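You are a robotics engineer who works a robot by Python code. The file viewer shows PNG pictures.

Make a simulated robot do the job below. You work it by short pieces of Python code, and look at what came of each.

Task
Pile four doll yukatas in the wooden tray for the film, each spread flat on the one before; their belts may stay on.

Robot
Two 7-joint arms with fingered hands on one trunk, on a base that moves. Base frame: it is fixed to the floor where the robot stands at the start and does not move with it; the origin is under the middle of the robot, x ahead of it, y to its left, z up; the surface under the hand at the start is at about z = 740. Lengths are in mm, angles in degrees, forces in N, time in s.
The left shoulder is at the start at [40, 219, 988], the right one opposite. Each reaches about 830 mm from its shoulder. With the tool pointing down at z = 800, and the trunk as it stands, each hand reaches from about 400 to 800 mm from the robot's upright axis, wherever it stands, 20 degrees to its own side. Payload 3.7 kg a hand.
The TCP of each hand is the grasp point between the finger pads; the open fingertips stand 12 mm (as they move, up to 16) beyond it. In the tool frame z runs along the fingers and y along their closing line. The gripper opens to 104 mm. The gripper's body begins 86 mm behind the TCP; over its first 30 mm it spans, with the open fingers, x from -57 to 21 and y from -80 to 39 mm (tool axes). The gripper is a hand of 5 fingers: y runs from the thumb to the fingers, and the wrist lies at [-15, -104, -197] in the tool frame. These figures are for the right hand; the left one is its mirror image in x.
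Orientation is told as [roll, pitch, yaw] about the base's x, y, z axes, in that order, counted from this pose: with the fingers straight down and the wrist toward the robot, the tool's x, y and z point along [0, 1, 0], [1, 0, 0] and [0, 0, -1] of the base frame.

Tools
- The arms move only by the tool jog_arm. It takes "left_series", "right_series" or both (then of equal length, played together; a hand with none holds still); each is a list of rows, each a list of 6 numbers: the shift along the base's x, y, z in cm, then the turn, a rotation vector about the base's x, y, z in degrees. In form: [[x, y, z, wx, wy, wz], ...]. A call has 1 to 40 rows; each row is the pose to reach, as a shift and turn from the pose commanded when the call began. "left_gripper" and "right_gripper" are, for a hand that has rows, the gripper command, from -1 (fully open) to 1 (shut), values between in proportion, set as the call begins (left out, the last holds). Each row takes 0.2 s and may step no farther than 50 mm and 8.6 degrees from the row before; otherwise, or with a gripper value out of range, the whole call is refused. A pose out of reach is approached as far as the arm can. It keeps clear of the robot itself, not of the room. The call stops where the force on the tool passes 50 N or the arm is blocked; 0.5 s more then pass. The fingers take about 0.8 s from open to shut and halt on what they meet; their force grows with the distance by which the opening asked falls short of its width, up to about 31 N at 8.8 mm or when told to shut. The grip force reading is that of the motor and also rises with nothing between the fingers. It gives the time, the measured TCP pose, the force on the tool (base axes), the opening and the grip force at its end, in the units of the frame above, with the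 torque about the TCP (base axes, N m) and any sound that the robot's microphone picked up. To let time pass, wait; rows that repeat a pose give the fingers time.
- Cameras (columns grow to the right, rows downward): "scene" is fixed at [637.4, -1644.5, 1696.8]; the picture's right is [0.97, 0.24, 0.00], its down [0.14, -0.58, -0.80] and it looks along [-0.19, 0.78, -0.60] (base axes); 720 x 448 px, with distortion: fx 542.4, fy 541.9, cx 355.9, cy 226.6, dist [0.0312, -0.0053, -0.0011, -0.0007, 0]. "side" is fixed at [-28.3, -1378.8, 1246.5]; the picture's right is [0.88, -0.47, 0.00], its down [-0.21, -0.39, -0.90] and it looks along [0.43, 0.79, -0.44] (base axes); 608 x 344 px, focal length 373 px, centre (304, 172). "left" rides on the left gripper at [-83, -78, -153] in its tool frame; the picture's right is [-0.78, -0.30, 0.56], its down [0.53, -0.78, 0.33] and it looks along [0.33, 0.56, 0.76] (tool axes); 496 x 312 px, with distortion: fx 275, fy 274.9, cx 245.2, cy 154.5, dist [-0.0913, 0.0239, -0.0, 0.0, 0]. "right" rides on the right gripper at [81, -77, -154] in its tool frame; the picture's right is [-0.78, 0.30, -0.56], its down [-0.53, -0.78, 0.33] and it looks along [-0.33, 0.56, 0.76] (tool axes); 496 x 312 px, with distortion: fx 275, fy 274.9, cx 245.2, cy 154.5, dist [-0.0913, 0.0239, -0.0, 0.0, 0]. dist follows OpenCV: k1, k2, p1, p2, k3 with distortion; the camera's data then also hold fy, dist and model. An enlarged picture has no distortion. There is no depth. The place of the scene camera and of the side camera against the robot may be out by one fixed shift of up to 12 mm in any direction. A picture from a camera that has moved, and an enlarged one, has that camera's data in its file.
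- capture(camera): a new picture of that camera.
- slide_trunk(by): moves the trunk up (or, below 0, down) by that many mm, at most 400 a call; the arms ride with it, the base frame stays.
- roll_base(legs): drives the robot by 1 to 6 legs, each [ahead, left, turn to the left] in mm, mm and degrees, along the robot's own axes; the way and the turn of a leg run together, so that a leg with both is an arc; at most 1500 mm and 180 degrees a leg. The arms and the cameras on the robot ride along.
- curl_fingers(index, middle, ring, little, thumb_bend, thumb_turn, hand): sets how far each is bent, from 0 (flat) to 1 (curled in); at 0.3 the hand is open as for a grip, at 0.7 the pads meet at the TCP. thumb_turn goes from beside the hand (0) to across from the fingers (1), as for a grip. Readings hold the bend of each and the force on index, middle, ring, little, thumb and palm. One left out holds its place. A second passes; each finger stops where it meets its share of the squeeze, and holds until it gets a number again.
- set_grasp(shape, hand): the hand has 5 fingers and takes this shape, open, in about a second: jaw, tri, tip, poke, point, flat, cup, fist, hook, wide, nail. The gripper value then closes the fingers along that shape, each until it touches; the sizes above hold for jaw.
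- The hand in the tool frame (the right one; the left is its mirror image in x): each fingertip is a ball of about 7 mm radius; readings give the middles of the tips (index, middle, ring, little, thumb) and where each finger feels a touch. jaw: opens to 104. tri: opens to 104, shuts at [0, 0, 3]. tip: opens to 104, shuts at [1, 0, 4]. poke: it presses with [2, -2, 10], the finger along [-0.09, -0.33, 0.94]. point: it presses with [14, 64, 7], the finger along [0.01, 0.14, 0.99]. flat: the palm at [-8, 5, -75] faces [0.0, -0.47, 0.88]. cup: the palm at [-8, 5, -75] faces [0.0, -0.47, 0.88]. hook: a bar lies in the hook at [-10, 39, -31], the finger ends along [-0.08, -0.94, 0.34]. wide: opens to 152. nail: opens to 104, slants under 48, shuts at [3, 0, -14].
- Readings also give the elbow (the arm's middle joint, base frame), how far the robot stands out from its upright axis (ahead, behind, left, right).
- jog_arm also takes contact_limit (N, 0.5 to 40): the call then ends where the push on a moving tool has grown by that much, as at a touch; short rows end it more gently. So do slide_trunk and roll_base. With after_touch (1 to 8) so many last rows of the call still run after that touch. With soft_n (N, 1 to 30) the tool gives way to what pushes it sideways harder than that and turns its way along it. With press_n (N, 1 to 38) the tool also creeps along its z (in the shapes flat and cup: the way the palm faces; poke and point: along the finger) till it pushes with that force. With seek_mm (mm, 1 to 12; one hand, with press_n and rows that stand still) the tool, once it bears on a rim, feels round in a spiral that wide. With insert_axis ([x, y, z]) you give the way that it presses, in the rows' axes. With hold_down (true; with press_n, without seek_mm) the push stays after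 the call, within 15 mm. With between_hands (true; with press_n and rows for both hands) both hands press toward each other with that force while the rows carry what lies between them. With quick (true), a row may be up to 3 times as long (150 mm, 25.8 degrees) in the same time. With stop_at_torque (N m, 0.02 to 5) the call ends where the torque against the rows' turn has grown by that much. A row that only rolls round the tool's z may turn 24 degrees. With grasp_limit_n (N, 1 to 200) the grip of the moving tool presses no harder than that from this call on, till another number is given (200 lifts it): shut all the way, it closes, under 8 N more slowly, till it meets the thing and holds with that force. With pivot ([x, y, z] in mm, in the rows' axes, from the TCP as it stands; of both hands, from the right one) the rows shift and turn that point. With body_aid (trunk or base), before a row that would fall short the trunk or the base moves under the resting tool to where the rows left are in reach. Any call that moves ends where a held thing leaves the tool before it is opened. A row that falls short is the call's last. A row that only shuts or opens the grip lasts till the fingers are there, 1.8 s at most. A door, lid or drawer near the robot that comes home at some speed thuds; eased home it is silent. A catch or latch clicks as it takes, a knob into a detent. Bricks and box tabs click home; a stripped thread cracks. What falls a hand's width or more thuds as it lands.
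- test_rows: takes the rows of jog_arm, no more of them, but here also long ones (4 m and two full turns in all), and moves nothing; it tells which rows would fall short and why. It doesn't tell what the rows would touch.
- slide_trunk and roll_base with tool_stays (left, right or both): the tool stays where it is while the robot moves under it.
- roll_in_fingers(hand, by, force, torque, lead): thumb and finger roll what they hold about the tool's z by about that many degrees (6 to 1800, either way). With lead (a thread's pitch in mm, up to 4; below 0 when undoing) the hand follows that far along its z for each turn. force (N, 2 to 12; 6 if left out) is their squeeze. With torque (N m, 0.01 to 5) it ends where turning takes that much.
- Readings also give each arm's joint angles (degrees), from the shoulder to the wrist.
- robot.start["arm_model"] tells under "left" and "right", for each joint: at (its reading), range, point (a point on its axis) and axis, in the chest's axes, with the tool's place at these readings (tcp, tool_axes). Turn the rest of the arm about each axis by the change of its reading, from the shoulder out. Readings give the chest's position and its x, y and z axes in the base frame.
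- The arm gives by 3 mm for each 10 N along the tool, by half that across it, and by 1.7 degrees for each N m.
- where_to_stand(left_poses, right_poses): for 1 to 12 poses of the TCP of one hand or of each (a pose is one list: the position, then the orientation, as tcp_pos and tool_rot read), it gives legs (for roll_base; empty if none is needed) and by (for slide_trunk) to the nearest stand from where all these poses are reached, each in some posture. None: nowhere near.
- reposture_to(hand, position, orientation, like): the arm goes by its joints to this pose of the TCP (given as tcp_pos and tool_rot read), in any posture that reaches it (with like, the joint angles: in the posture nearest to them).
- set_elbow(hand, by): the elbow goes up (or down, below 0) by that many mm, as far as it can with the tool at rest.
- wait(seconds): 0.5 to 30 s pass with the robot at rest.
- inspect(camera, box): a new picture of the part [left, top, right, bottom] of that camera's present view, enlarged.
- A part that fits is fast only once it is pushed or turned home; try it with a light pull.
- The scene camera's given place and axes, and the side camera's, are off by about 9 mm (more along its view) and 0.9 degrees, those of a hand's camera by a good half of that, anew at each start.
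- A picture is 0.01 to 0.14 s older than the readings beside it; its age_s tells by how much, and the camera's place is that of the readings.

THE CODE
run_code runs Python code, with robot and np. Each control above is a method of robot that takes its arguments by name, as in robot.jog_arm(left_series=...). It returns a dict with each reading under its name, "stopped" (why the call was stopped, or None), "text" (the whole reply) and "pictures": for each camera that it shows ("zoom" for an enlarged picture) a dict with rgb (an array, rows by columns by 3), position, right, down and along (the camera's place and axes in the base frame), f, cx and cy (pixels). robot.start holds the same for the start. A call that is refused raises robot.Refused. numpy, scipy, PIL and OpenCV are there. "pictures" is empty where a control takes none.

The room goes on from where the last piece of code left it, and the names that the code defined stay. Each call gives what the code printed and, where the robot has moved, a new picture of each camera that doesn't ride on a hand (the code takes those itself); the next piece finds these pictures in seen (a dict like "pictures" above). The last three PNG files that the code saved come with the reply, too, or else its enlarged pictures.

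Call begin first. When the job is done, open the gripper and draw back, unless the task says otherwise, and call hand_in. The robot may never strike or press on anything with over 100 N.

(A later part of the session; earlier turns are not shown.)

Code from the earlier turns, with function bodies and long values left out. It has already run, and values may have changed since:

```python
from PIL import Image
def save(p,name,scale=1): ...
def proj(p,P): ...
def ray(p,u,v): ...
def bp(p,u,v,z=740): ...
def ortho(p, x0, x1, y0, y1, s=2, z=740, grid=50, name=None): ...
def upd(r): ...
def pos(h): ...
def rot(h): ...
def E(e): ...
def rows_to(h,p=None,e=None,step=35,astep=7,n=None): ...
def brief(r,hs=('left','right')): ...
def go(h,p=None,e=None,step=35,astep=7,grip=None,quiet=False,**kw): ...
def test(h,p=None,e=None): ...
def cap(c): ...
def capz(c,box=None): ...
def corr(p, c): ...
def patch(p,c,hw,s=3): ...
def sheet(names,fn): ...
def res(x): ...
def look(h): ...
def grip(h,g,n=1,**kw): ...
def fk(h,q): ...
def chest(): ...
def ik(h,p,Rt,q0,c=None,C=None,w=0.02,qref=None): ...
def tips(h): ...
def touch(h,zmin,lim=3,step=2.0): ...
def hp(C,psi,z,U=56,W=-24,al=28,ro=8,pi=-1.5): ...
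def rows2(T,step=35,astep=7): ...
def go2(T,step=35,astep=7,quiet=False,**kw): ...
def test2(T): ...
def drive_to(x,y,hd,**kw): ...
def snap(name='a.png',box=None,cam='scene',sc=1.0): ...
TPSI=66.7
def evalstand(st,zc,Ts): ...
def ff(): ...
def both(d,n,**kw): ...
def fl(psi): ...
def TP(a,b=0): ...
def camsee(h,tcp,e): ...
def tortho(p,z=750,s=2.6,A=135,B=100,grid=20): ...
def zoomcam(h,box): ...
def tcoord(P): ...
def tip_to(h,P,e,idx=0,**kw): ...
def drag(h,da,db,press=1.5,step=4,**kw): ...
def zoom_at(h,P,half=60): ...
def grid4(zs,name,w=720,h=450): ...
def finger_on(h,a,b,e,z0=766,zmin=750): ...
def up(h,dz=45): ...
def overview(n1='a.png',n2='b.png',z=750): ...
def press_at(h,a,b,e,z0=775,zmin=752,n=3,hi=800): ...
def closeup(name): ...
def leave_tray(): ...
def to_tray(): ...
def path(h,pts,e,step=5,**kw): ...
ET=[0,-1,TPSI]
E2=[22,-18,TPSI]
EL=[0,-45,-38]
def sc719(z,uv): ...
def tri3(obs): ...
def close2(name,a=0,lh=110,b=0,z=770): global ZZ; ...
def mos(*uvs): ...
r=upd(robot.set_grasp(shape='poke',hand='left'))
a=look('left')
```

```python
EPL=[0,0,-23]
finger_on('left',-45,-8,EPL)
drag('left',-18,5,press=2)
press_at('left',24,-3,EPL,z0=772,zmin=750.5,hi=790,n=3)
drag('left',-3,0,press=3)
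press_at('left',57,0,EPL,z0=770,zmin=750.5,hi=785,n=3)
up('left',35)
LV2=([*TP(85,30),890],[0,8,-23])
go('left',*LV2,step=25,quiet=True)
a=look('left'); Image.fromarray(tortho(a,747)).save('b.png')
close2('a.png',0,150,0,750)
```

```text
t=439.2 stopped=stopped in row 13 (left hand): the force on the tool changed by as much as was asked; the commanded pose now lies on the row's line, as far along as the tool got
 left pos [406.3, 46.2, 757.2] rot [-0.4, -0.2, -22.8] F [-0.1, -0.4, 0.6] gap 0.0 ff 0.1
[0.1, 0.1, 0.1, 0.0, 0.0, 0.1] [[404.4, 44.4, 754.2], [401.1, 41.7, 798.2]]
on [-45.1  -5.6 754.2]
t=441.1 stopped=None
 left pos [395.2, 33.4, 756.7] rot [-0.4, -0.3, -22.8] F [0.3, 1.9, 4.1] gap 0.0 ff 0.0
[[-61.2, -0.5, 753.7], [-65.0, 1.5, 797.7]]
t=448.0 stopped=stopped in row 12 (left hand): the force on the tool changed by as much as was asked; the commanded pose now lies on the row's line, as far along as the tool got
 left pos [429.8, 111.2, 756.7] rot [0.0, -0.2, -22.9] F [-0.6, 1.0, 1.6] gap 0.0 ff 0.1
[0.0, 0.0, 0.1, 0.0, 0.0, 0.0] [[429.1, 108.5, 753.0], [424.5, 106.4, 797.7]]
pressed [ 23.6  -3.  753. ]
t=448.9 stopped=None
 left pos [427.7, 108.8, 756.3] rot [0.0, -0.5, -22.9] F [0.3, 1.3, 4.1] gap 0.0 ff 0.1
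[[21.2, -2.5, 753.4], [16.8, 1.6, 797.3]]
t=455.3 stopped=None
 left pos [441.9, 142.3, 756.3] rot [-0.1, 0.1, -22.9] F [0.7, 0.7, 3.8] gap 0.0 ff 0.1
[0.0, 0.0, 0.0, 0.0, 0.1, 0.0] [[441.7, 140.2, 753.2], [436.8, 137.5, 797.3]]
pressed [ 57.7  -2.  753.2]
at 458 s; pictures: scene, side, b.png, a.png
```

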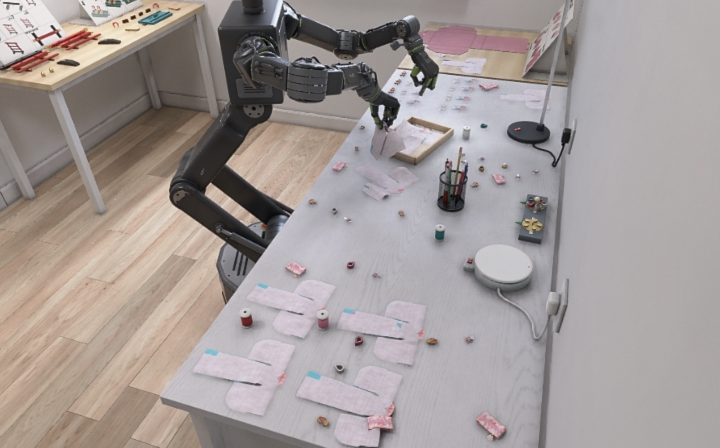

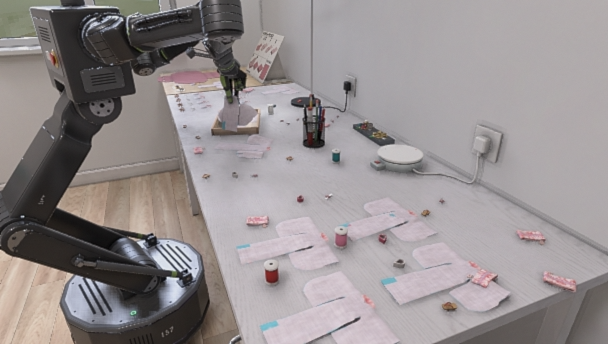

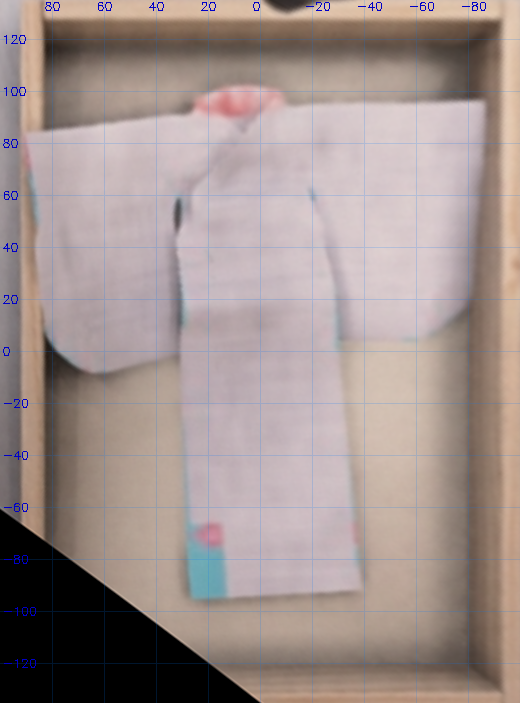

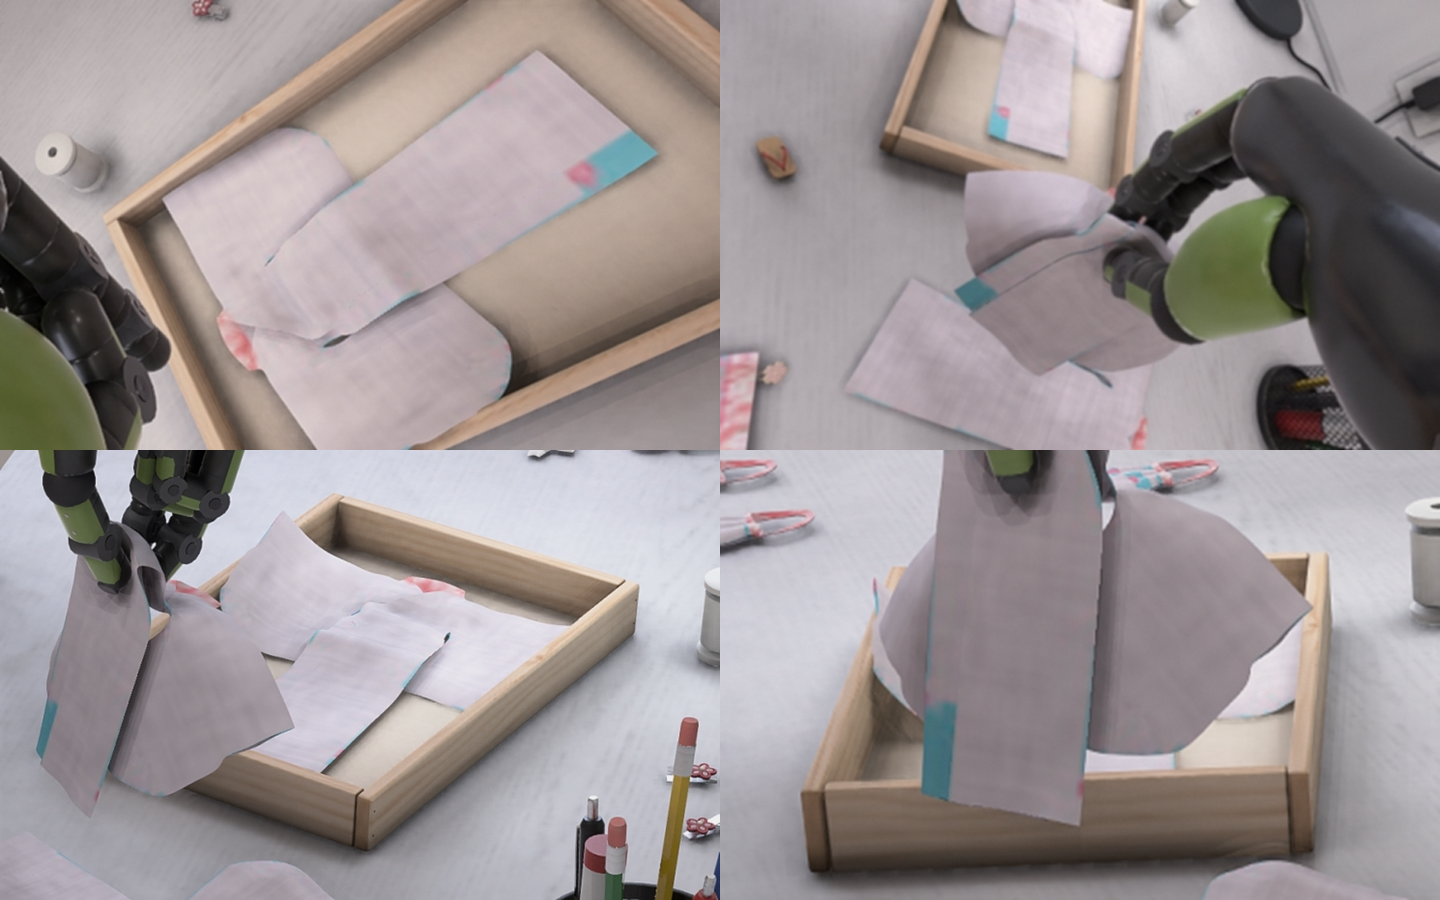

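```python
finger_on('left',72,38,EPL)
drag('left',4,-6,press=2)
up('left',50)
go('left',*LV2,step=25,quiet=True)
a=look('left'); Image.fromarray(tortho(a,747)).save('b.png')
LV=([400,290,870],[-10,-22,-60])
go('left',[390,290,900],[-5,-10,-45],step=25,quiet=True); go('left',*LV,step=25,quiet=True)
go('right',[*TP(-150,2),880],ET,step=15,quiet=True)
path('right',[[*TP(-150,2),862],[*TP(-115,2),850],[*TP(-112,2),825]],ET,step=4)
close2('a.png',-110,80)
```

```text
t=463.7 stopped=None
 left pos [410.6, 173.1, 755.4] rot [0.1, 0.2, -23.1] F [0.1, -0.6, 0.4] gap 0.0 ff 0.1
[0.1, 0.0, 0.1, 0.0, 0.0, 0.0] [[410.4, 171.0, 752.3], [405.5, 168.1, 796.4]]
on [ 73.6  38.9 752.3]
t=464.9 stopped=None
 left pos [417.5, 174.5, 755.0] rot [0.1, 0.2, -23.1] F [-0.2, -0.7, 2.5] gap 0.0 ff 0.0
[[77.6, 34.9, 751.8], [73.1, 36.5, 796.0]]
t=477.7 stopped=None
 right pos [370.7, -15.2, 824.4] rot [-0.1, -1.0, 66.6] F [0.2, -0.4, 0.0] gap 7.8 ff 8.2
 tray coords [-113.1    1.7  824.4]
at 478 s; pictures: scene, side, b.png, a.png
```

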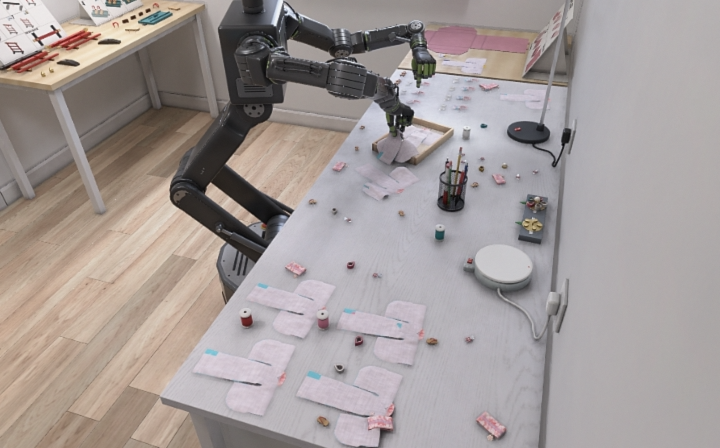

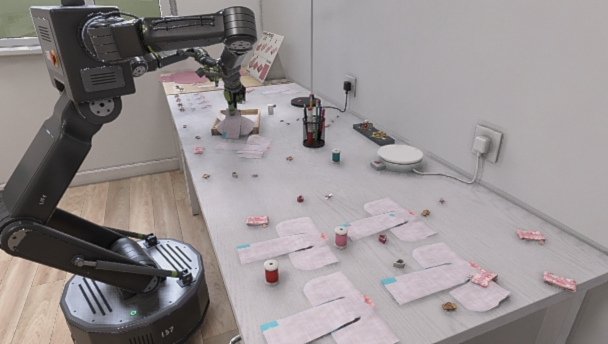

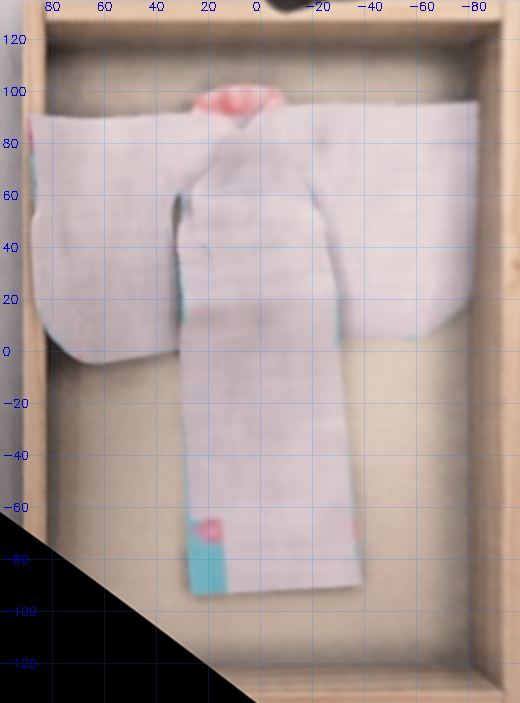

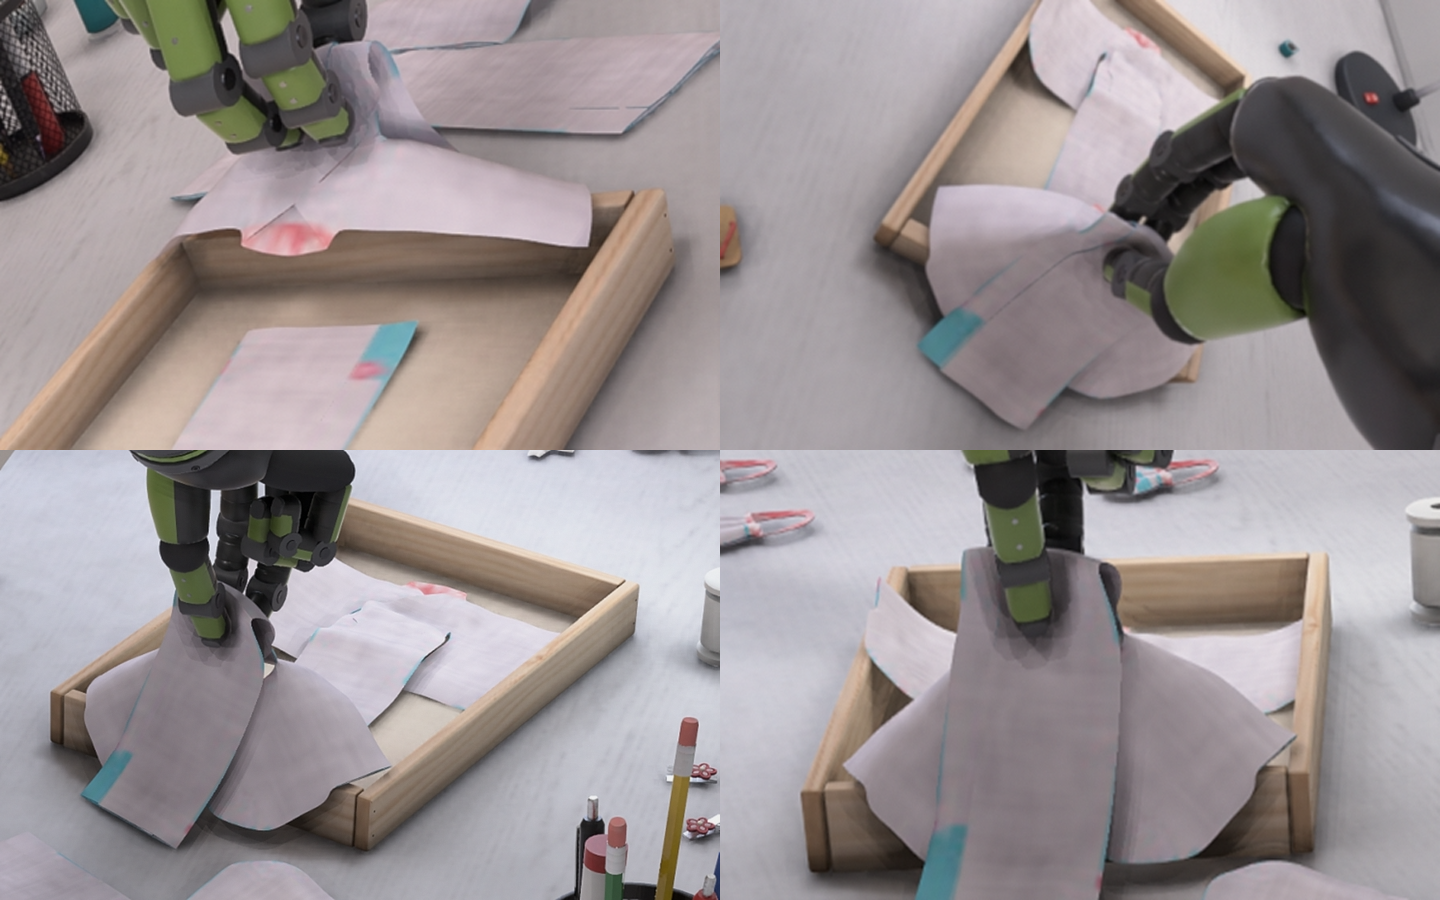

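```python
path('right',[[*TP(-122,3),808],[*TP(-127,4),797],[*TP(-127,4),787]],ET,step=3)
close2('a.png',-110,80)
E2=[0,-12,TPSI]
path('right',[[*TP(-105,5),788],[*TP(-85,6),788]],E2,step=3)
close2('b.png',-85,80)
```

```text
t=481.3 stopped=None
 right pos [363.1, -25.7, 786.2] rot [0.1, -1.1, 67.1] F [-0.1, -0.4, 0.3] gap 7.8 ff 8.2
 tray coords [-125.7    4.5  786.2]
t=484.7 stopped=None
 right pos [378.6, 12.9, 790.1] rot [-0.2, -11.8, 66.7] F [0.5, -0.3, 0.3] gap 7.8 ff 7.8
 tray coords [-84.2   5.6 790.1]
at 485 s; pictures: scene, side, a.png, b.png
```

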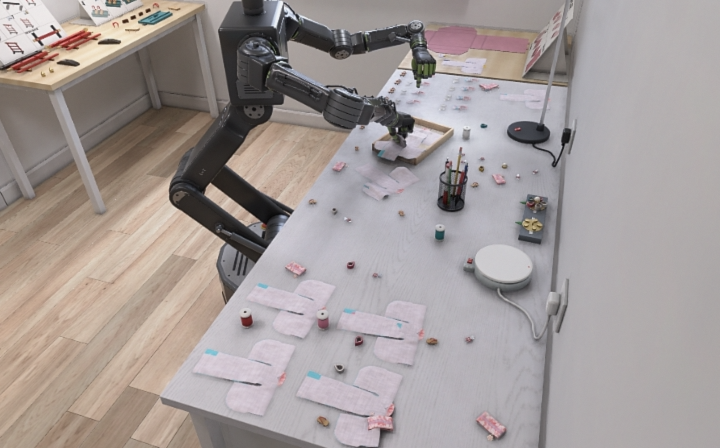

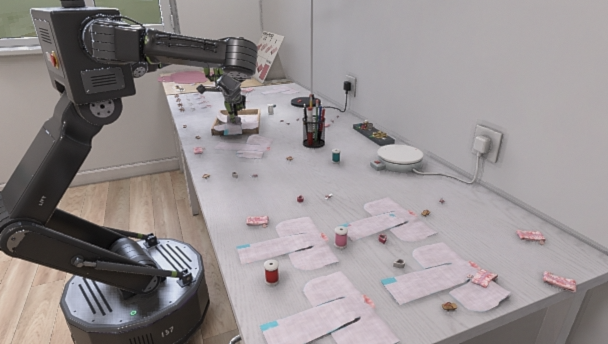

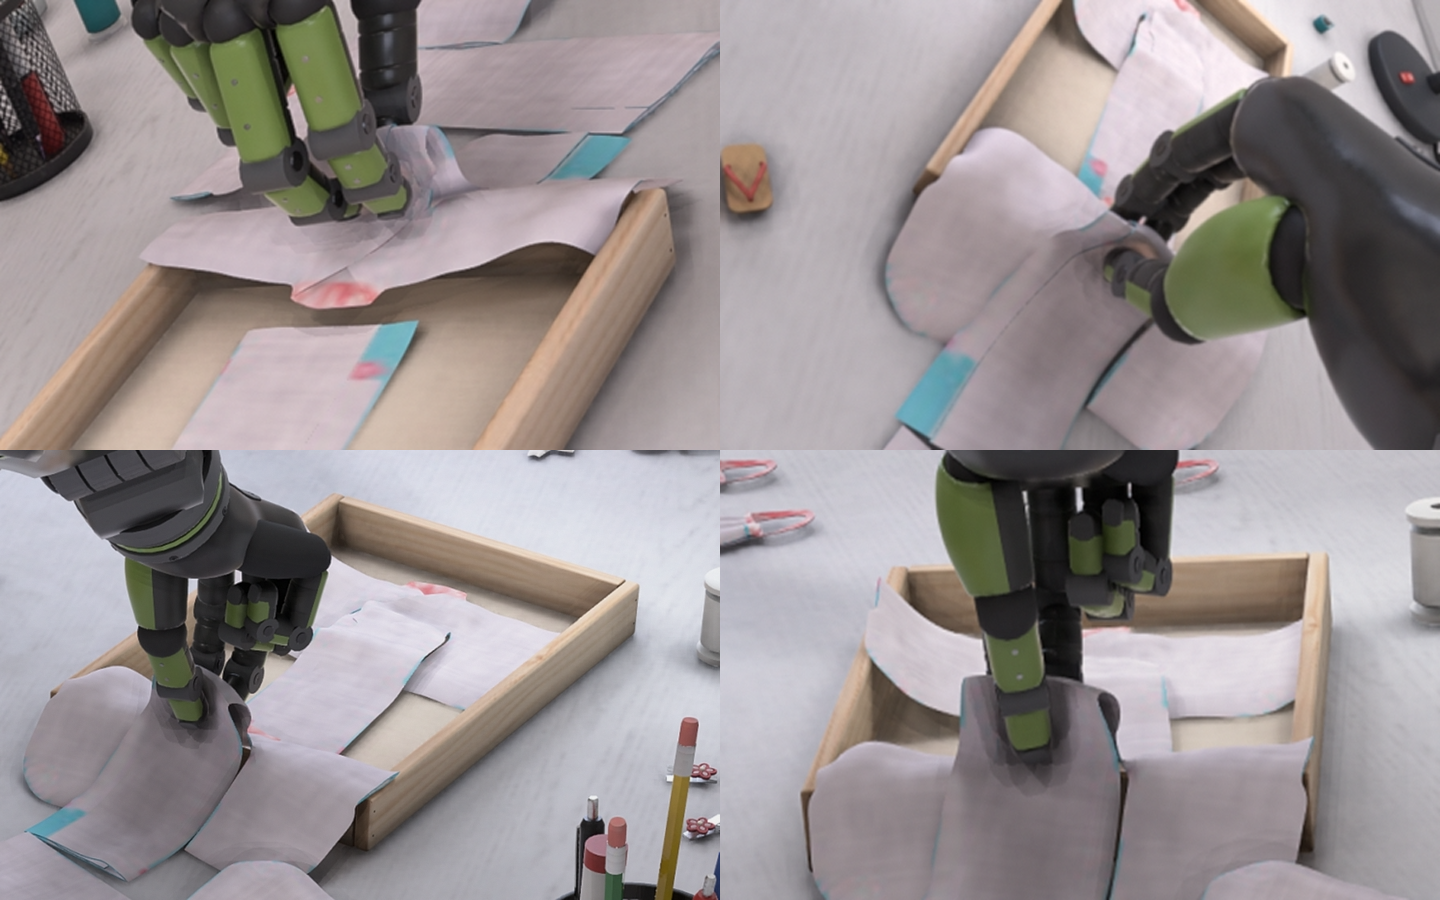

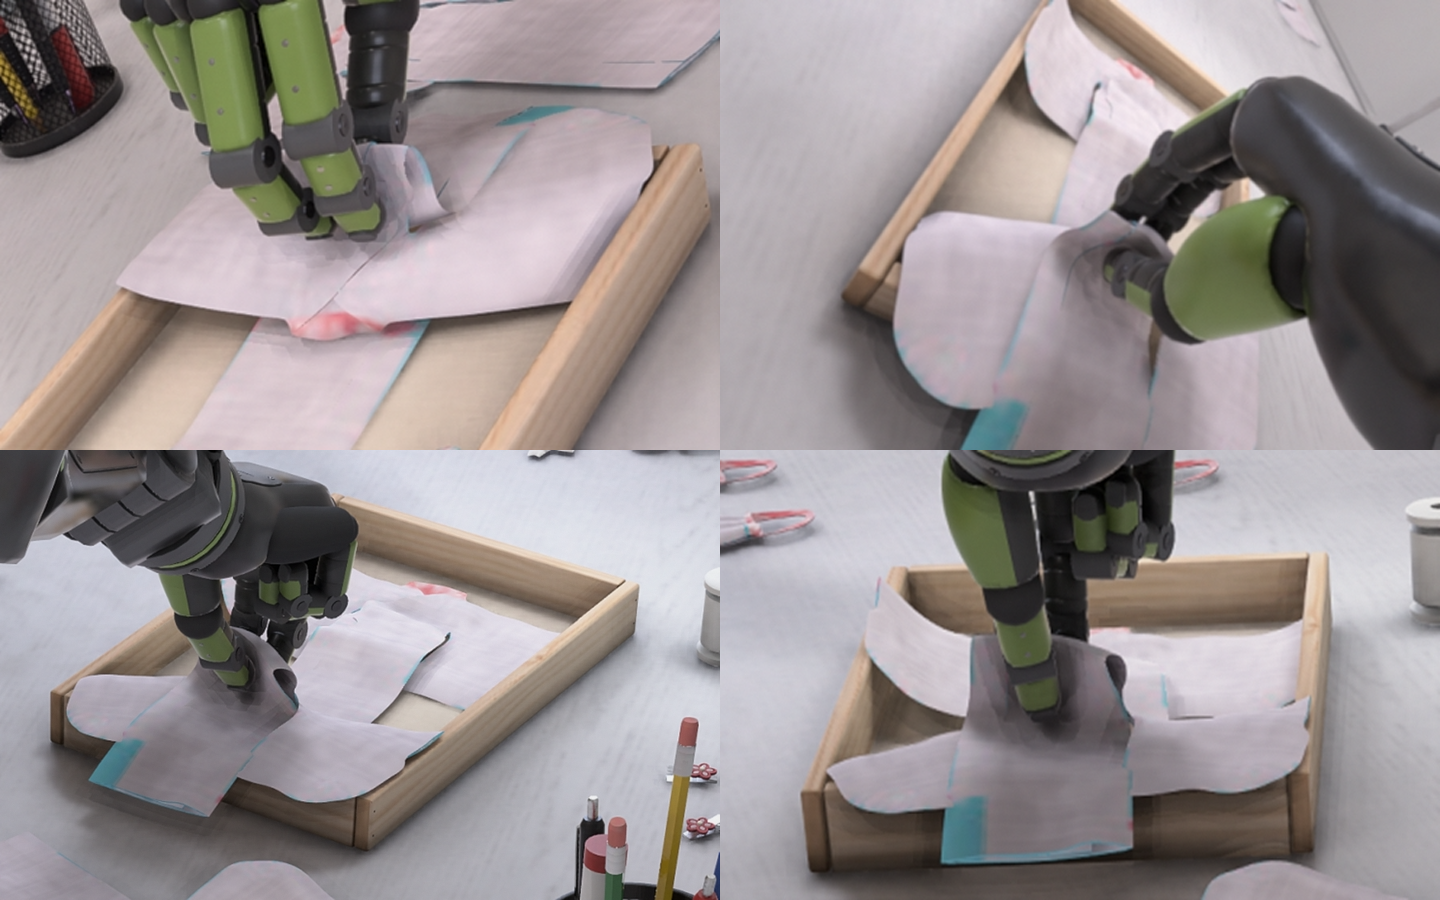

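```python
path('right',[[*TP(-110,-8),795],[*TP(-132,-12),792],[*TP(-134,-12),786]],[0,-4,TPSI],step=3)
close2('a.png',-110,80)
path('right',[[*TP(-132,8),786]],[0,-4,TPSI],step=3)
close2('b.png',-110,80)
```

```text
t=489.3 stopped=None
 right pos [373.3, -40.8, 784.8] rot [0.4, -4.3, 66.5] F [0.4, -0.3, 0.0] gap 7.8 ff 8.4
 tray coords [-135.6  -10.8  784.8]
t=490.9 stopped=None
 right pos [359.0, -31.3, 786.5] rot [0.2, -3.8, 66.6] F [0.5, 0.2, -0.1] gap 7.8 ff 8.4
 tray coords [-132.5    6.1  786.5]
at 491 s; pictures: scene, side, a.png, b.png
```

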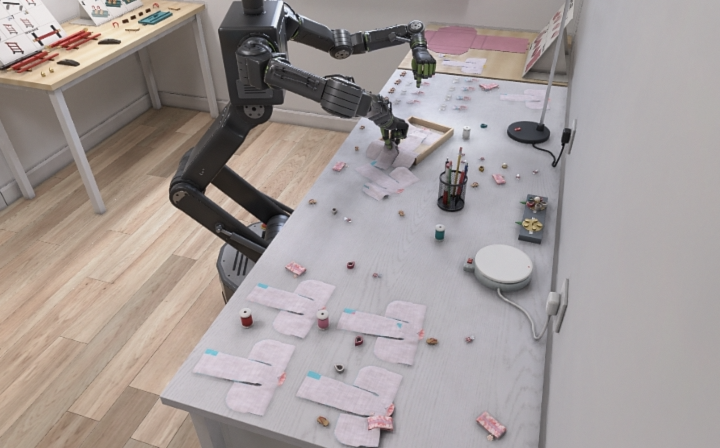

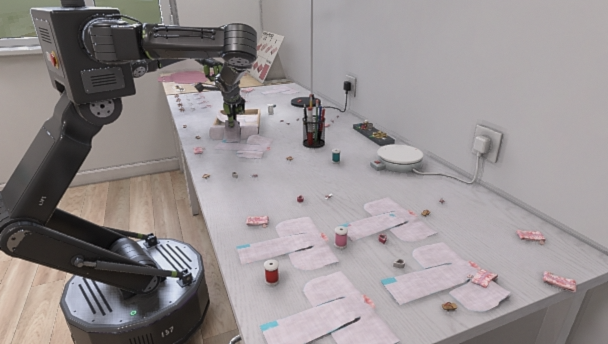

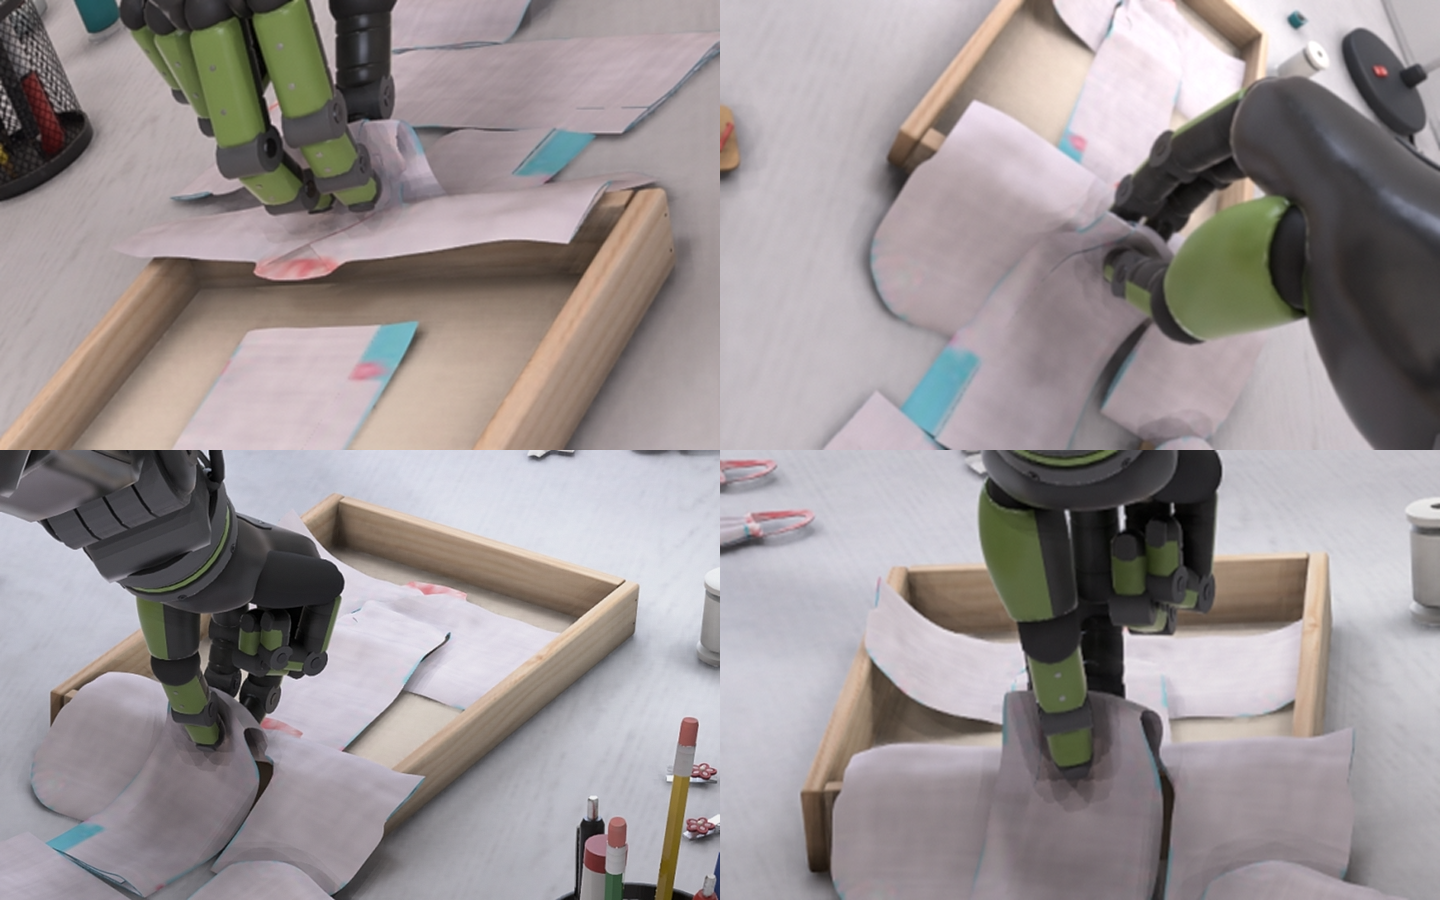

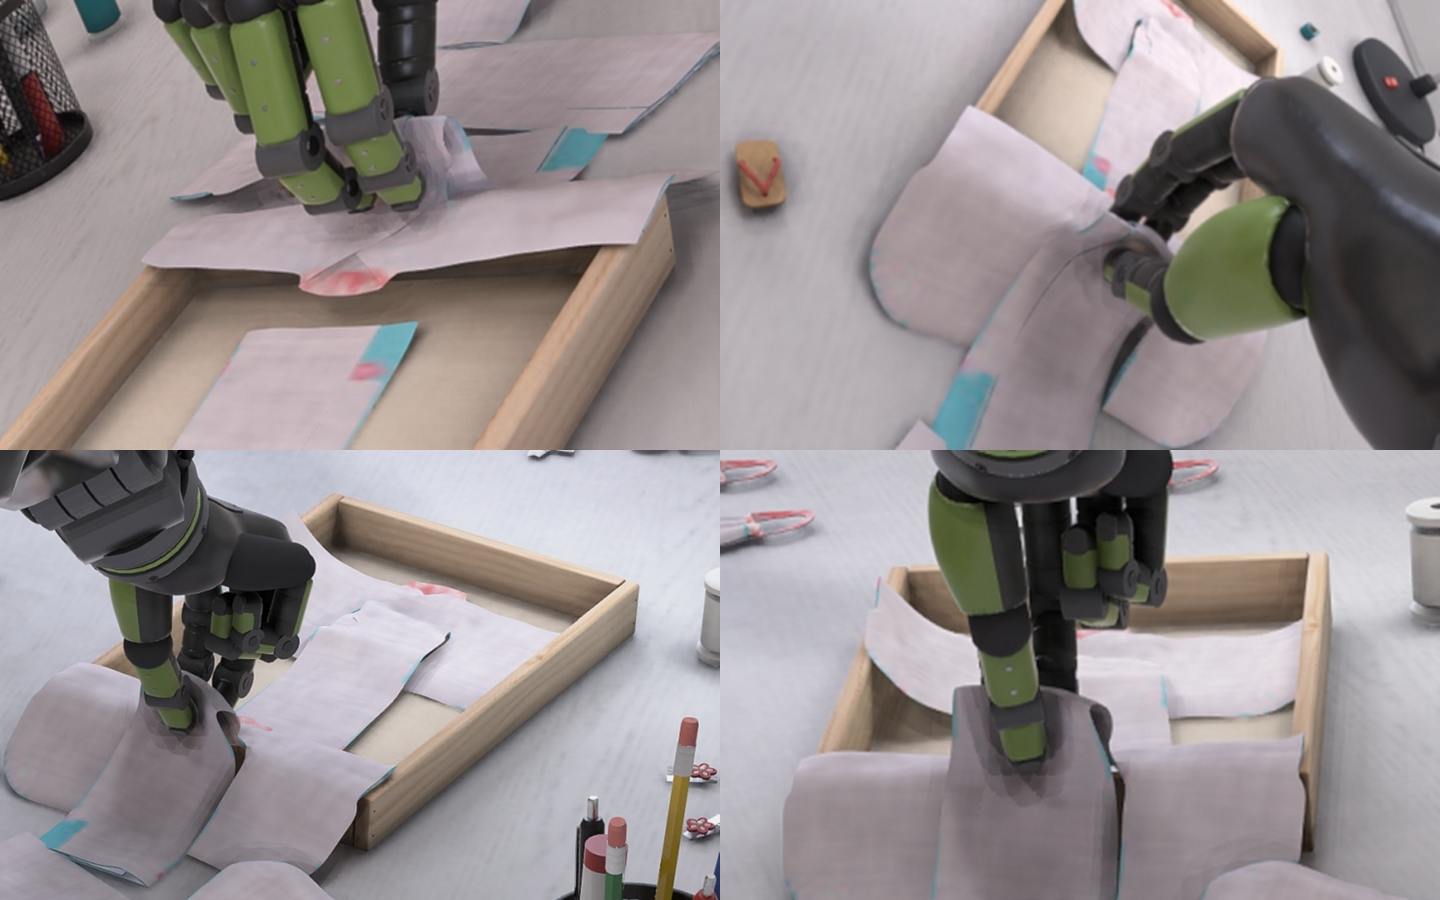

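```python
path('right',[[*TP(-105,8),787],[*TP(-75,7),786]],[0,-14,TPSI],step=3)
close2('a.png',-75,80)
path('right',[[*TP(-35,7),790]],[0,-24,TPSI],step=3)
close2('b.png',-35,85)
```

```text
t=495.6 stopped=None
 right pos [381.8, 21.9, 784.9] rot [-0.4, -13.9, 66.7] F [1.2, 0.6, 0.4] gap 7.8 ff 7.8
 tray coords [-74.6   6.2 784.9]
t=498.9 stopped=None
 right pos [395.4, 59.9, 789.8] rot [0.2, -24.0, 66.9] F [0.4, -0.1, -0.1] gap 7.8 ff 7.6
 tray coords [-34.4   8.7 789.8]
at 499 s; pictures: scene, side, a.png, b.png
```

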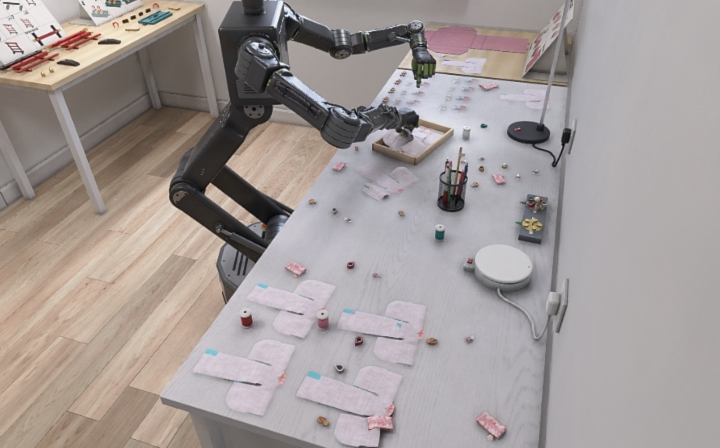

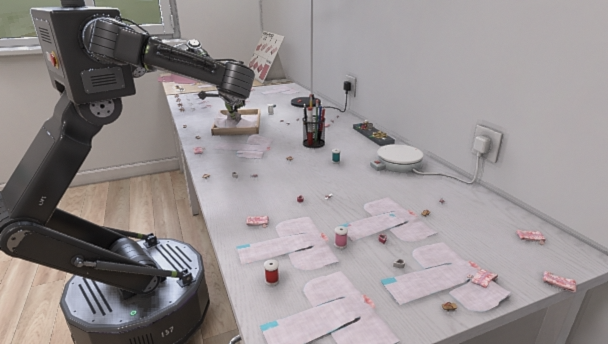

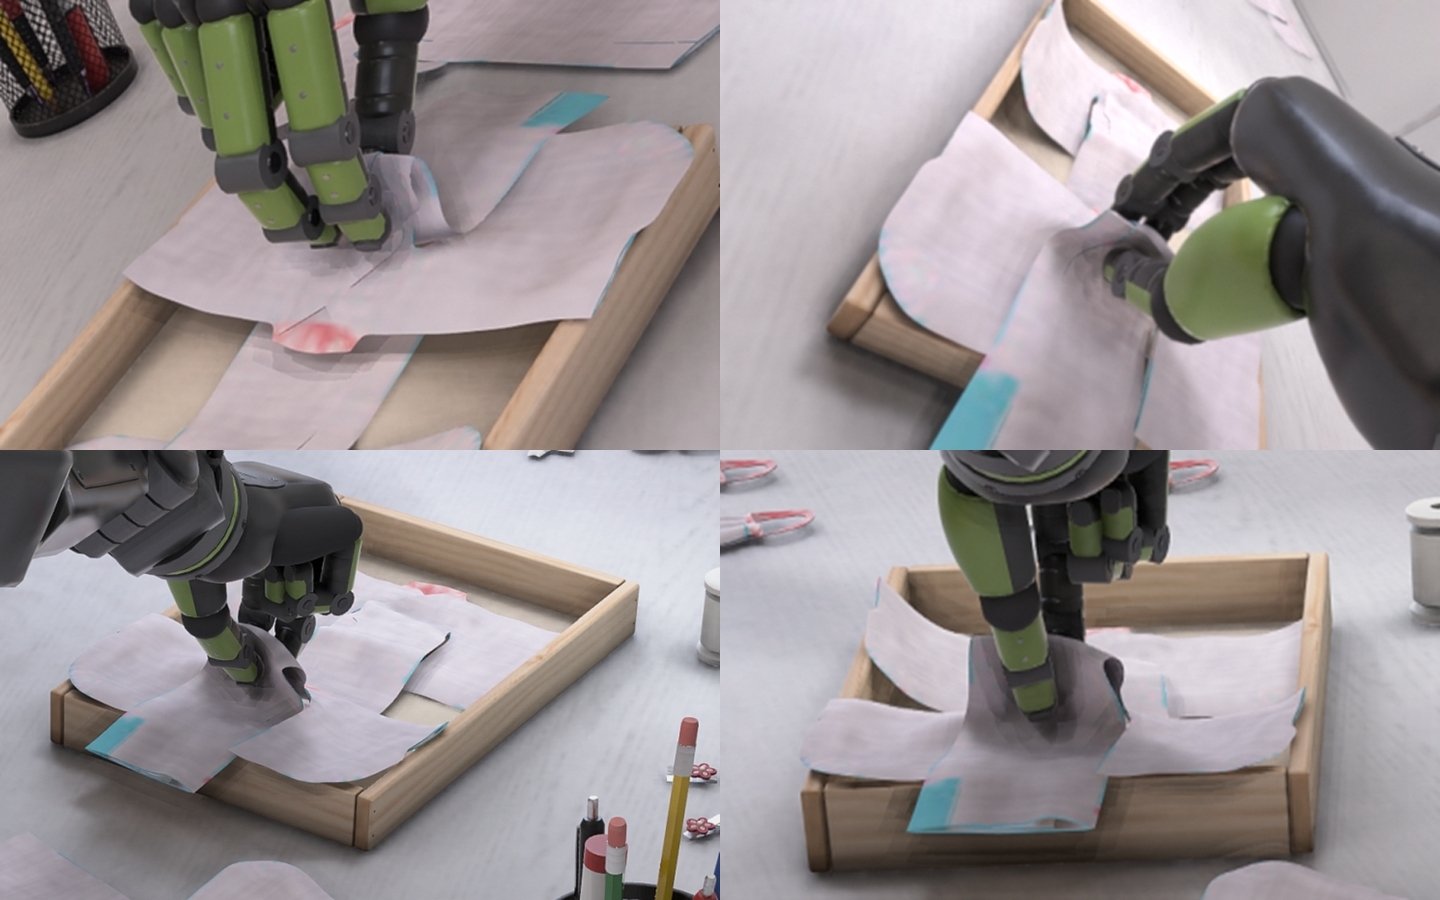

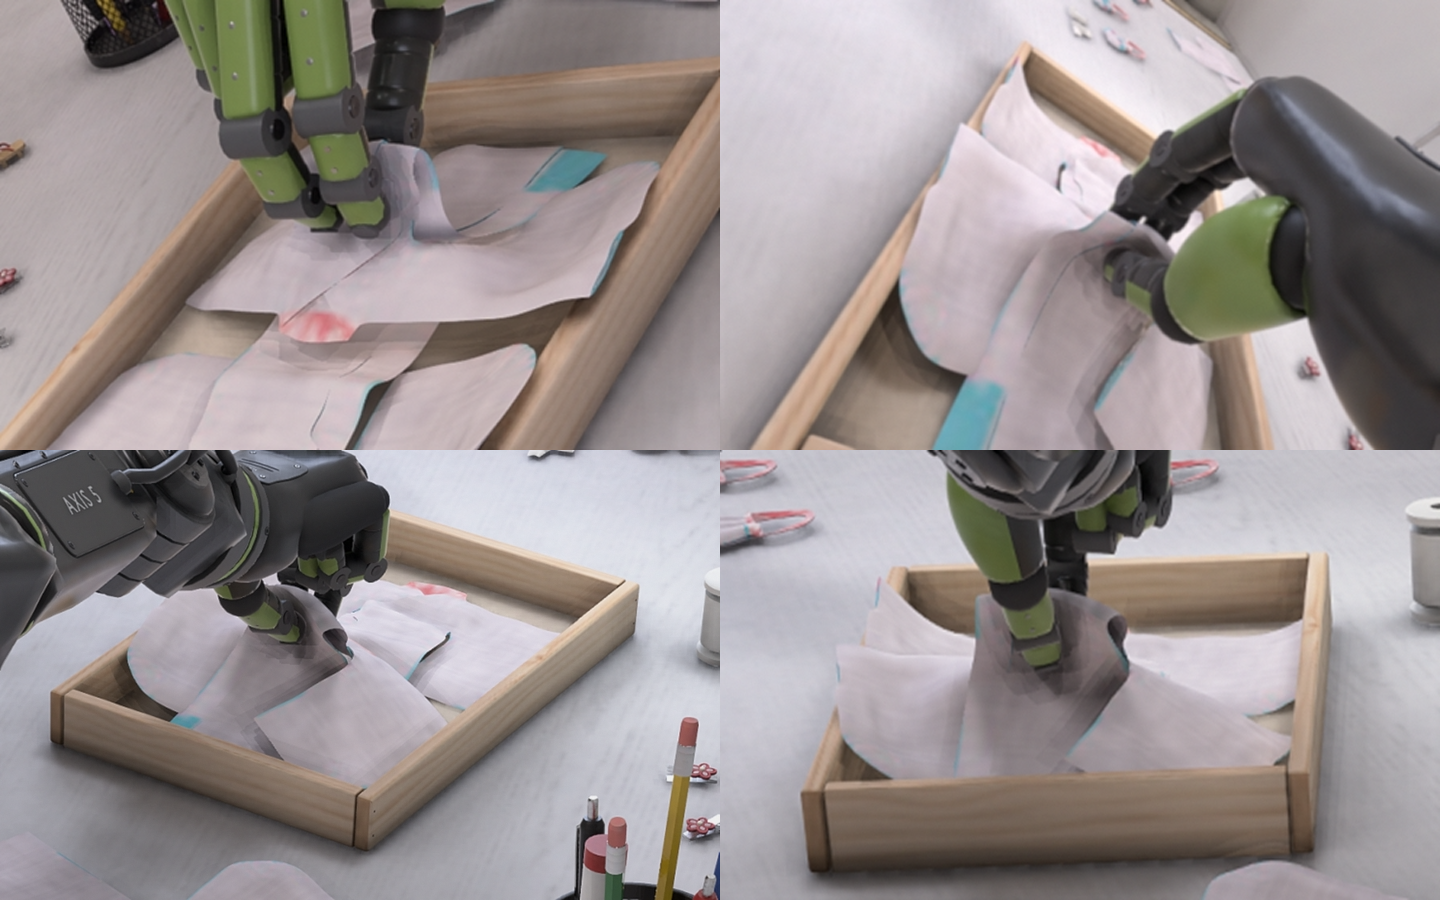

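```python
path('right',[[*TP(-30,9),808]],[-14,-26,TPSI],step=3)
close2('a.png',-25,85)
```

```text
t=500.7 stopped=None
 right pos [398.2, 63.7, 809.5] rot [-14.3, -26.0, 66.8] F [-0.6, 0.0, 0.0] gap 7.8 ff 7.9
 tray coords [-29.8   7.7 809.5]
at 501 s; pictures: scene, side, a.png
```

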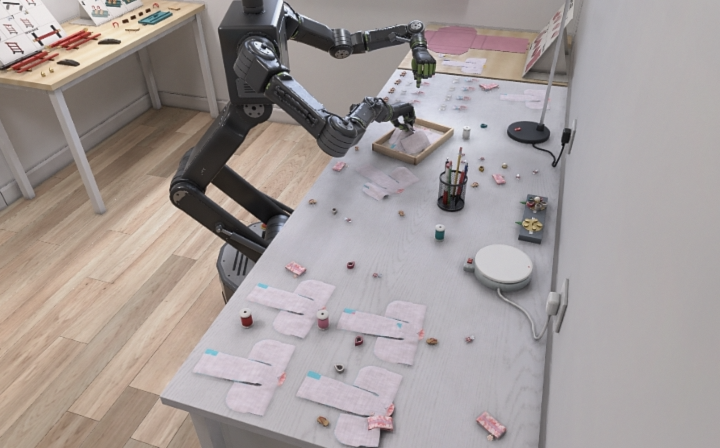

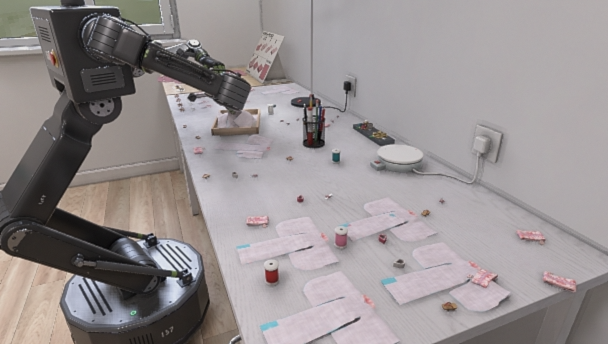

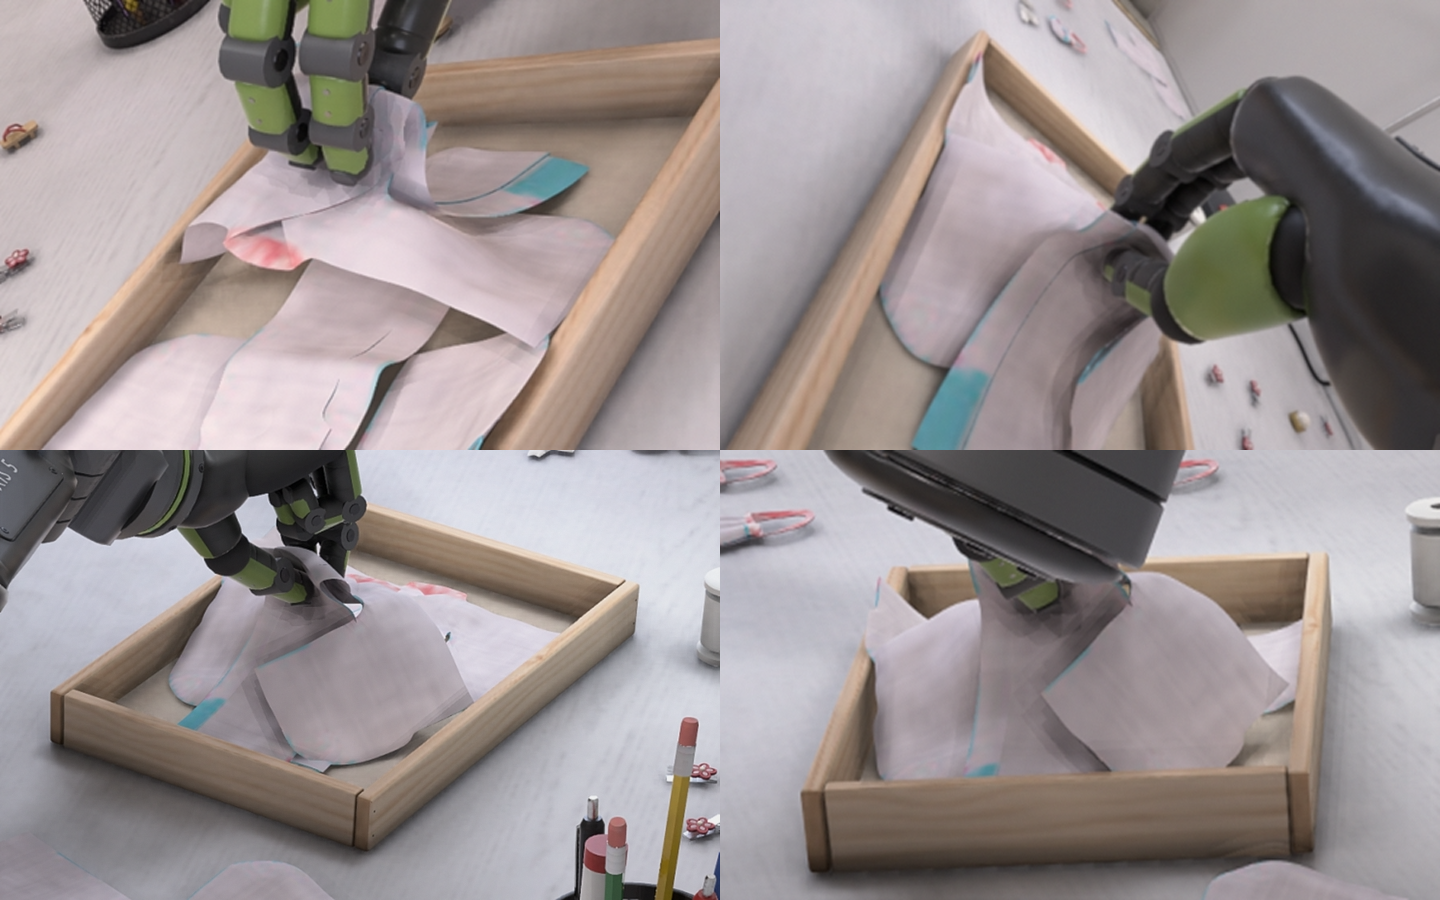

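```python
path('right',[[*TP(-26,10),806]],[-5,-28,TPSI],step=1.5)
path('right',[[*TP(12,10),806]],[-5,-28,TPSI],step=3)
close2('a.png',15,90)
```

```text
t=502.1 stopped=None
 right pos [396.1, 69.1, 805.3] rot [-4.8, -28.3, 66.3] F [0.3, 0.1, 1.0] gap 7.8 ff 7.9
 tray coords [-25.6  11.7 805.3]
t=505.3 stopped=None
 right pos [413.6, 100.5, 806.3] rot [-5.1, -27.8, 66.5] F [0.3, -0.4, 0.0] gap 7.8 ff 8.6
 tray coords [ 10.1   8.1 806.3]
at 505 s; pictures: scene, side, a.png
```

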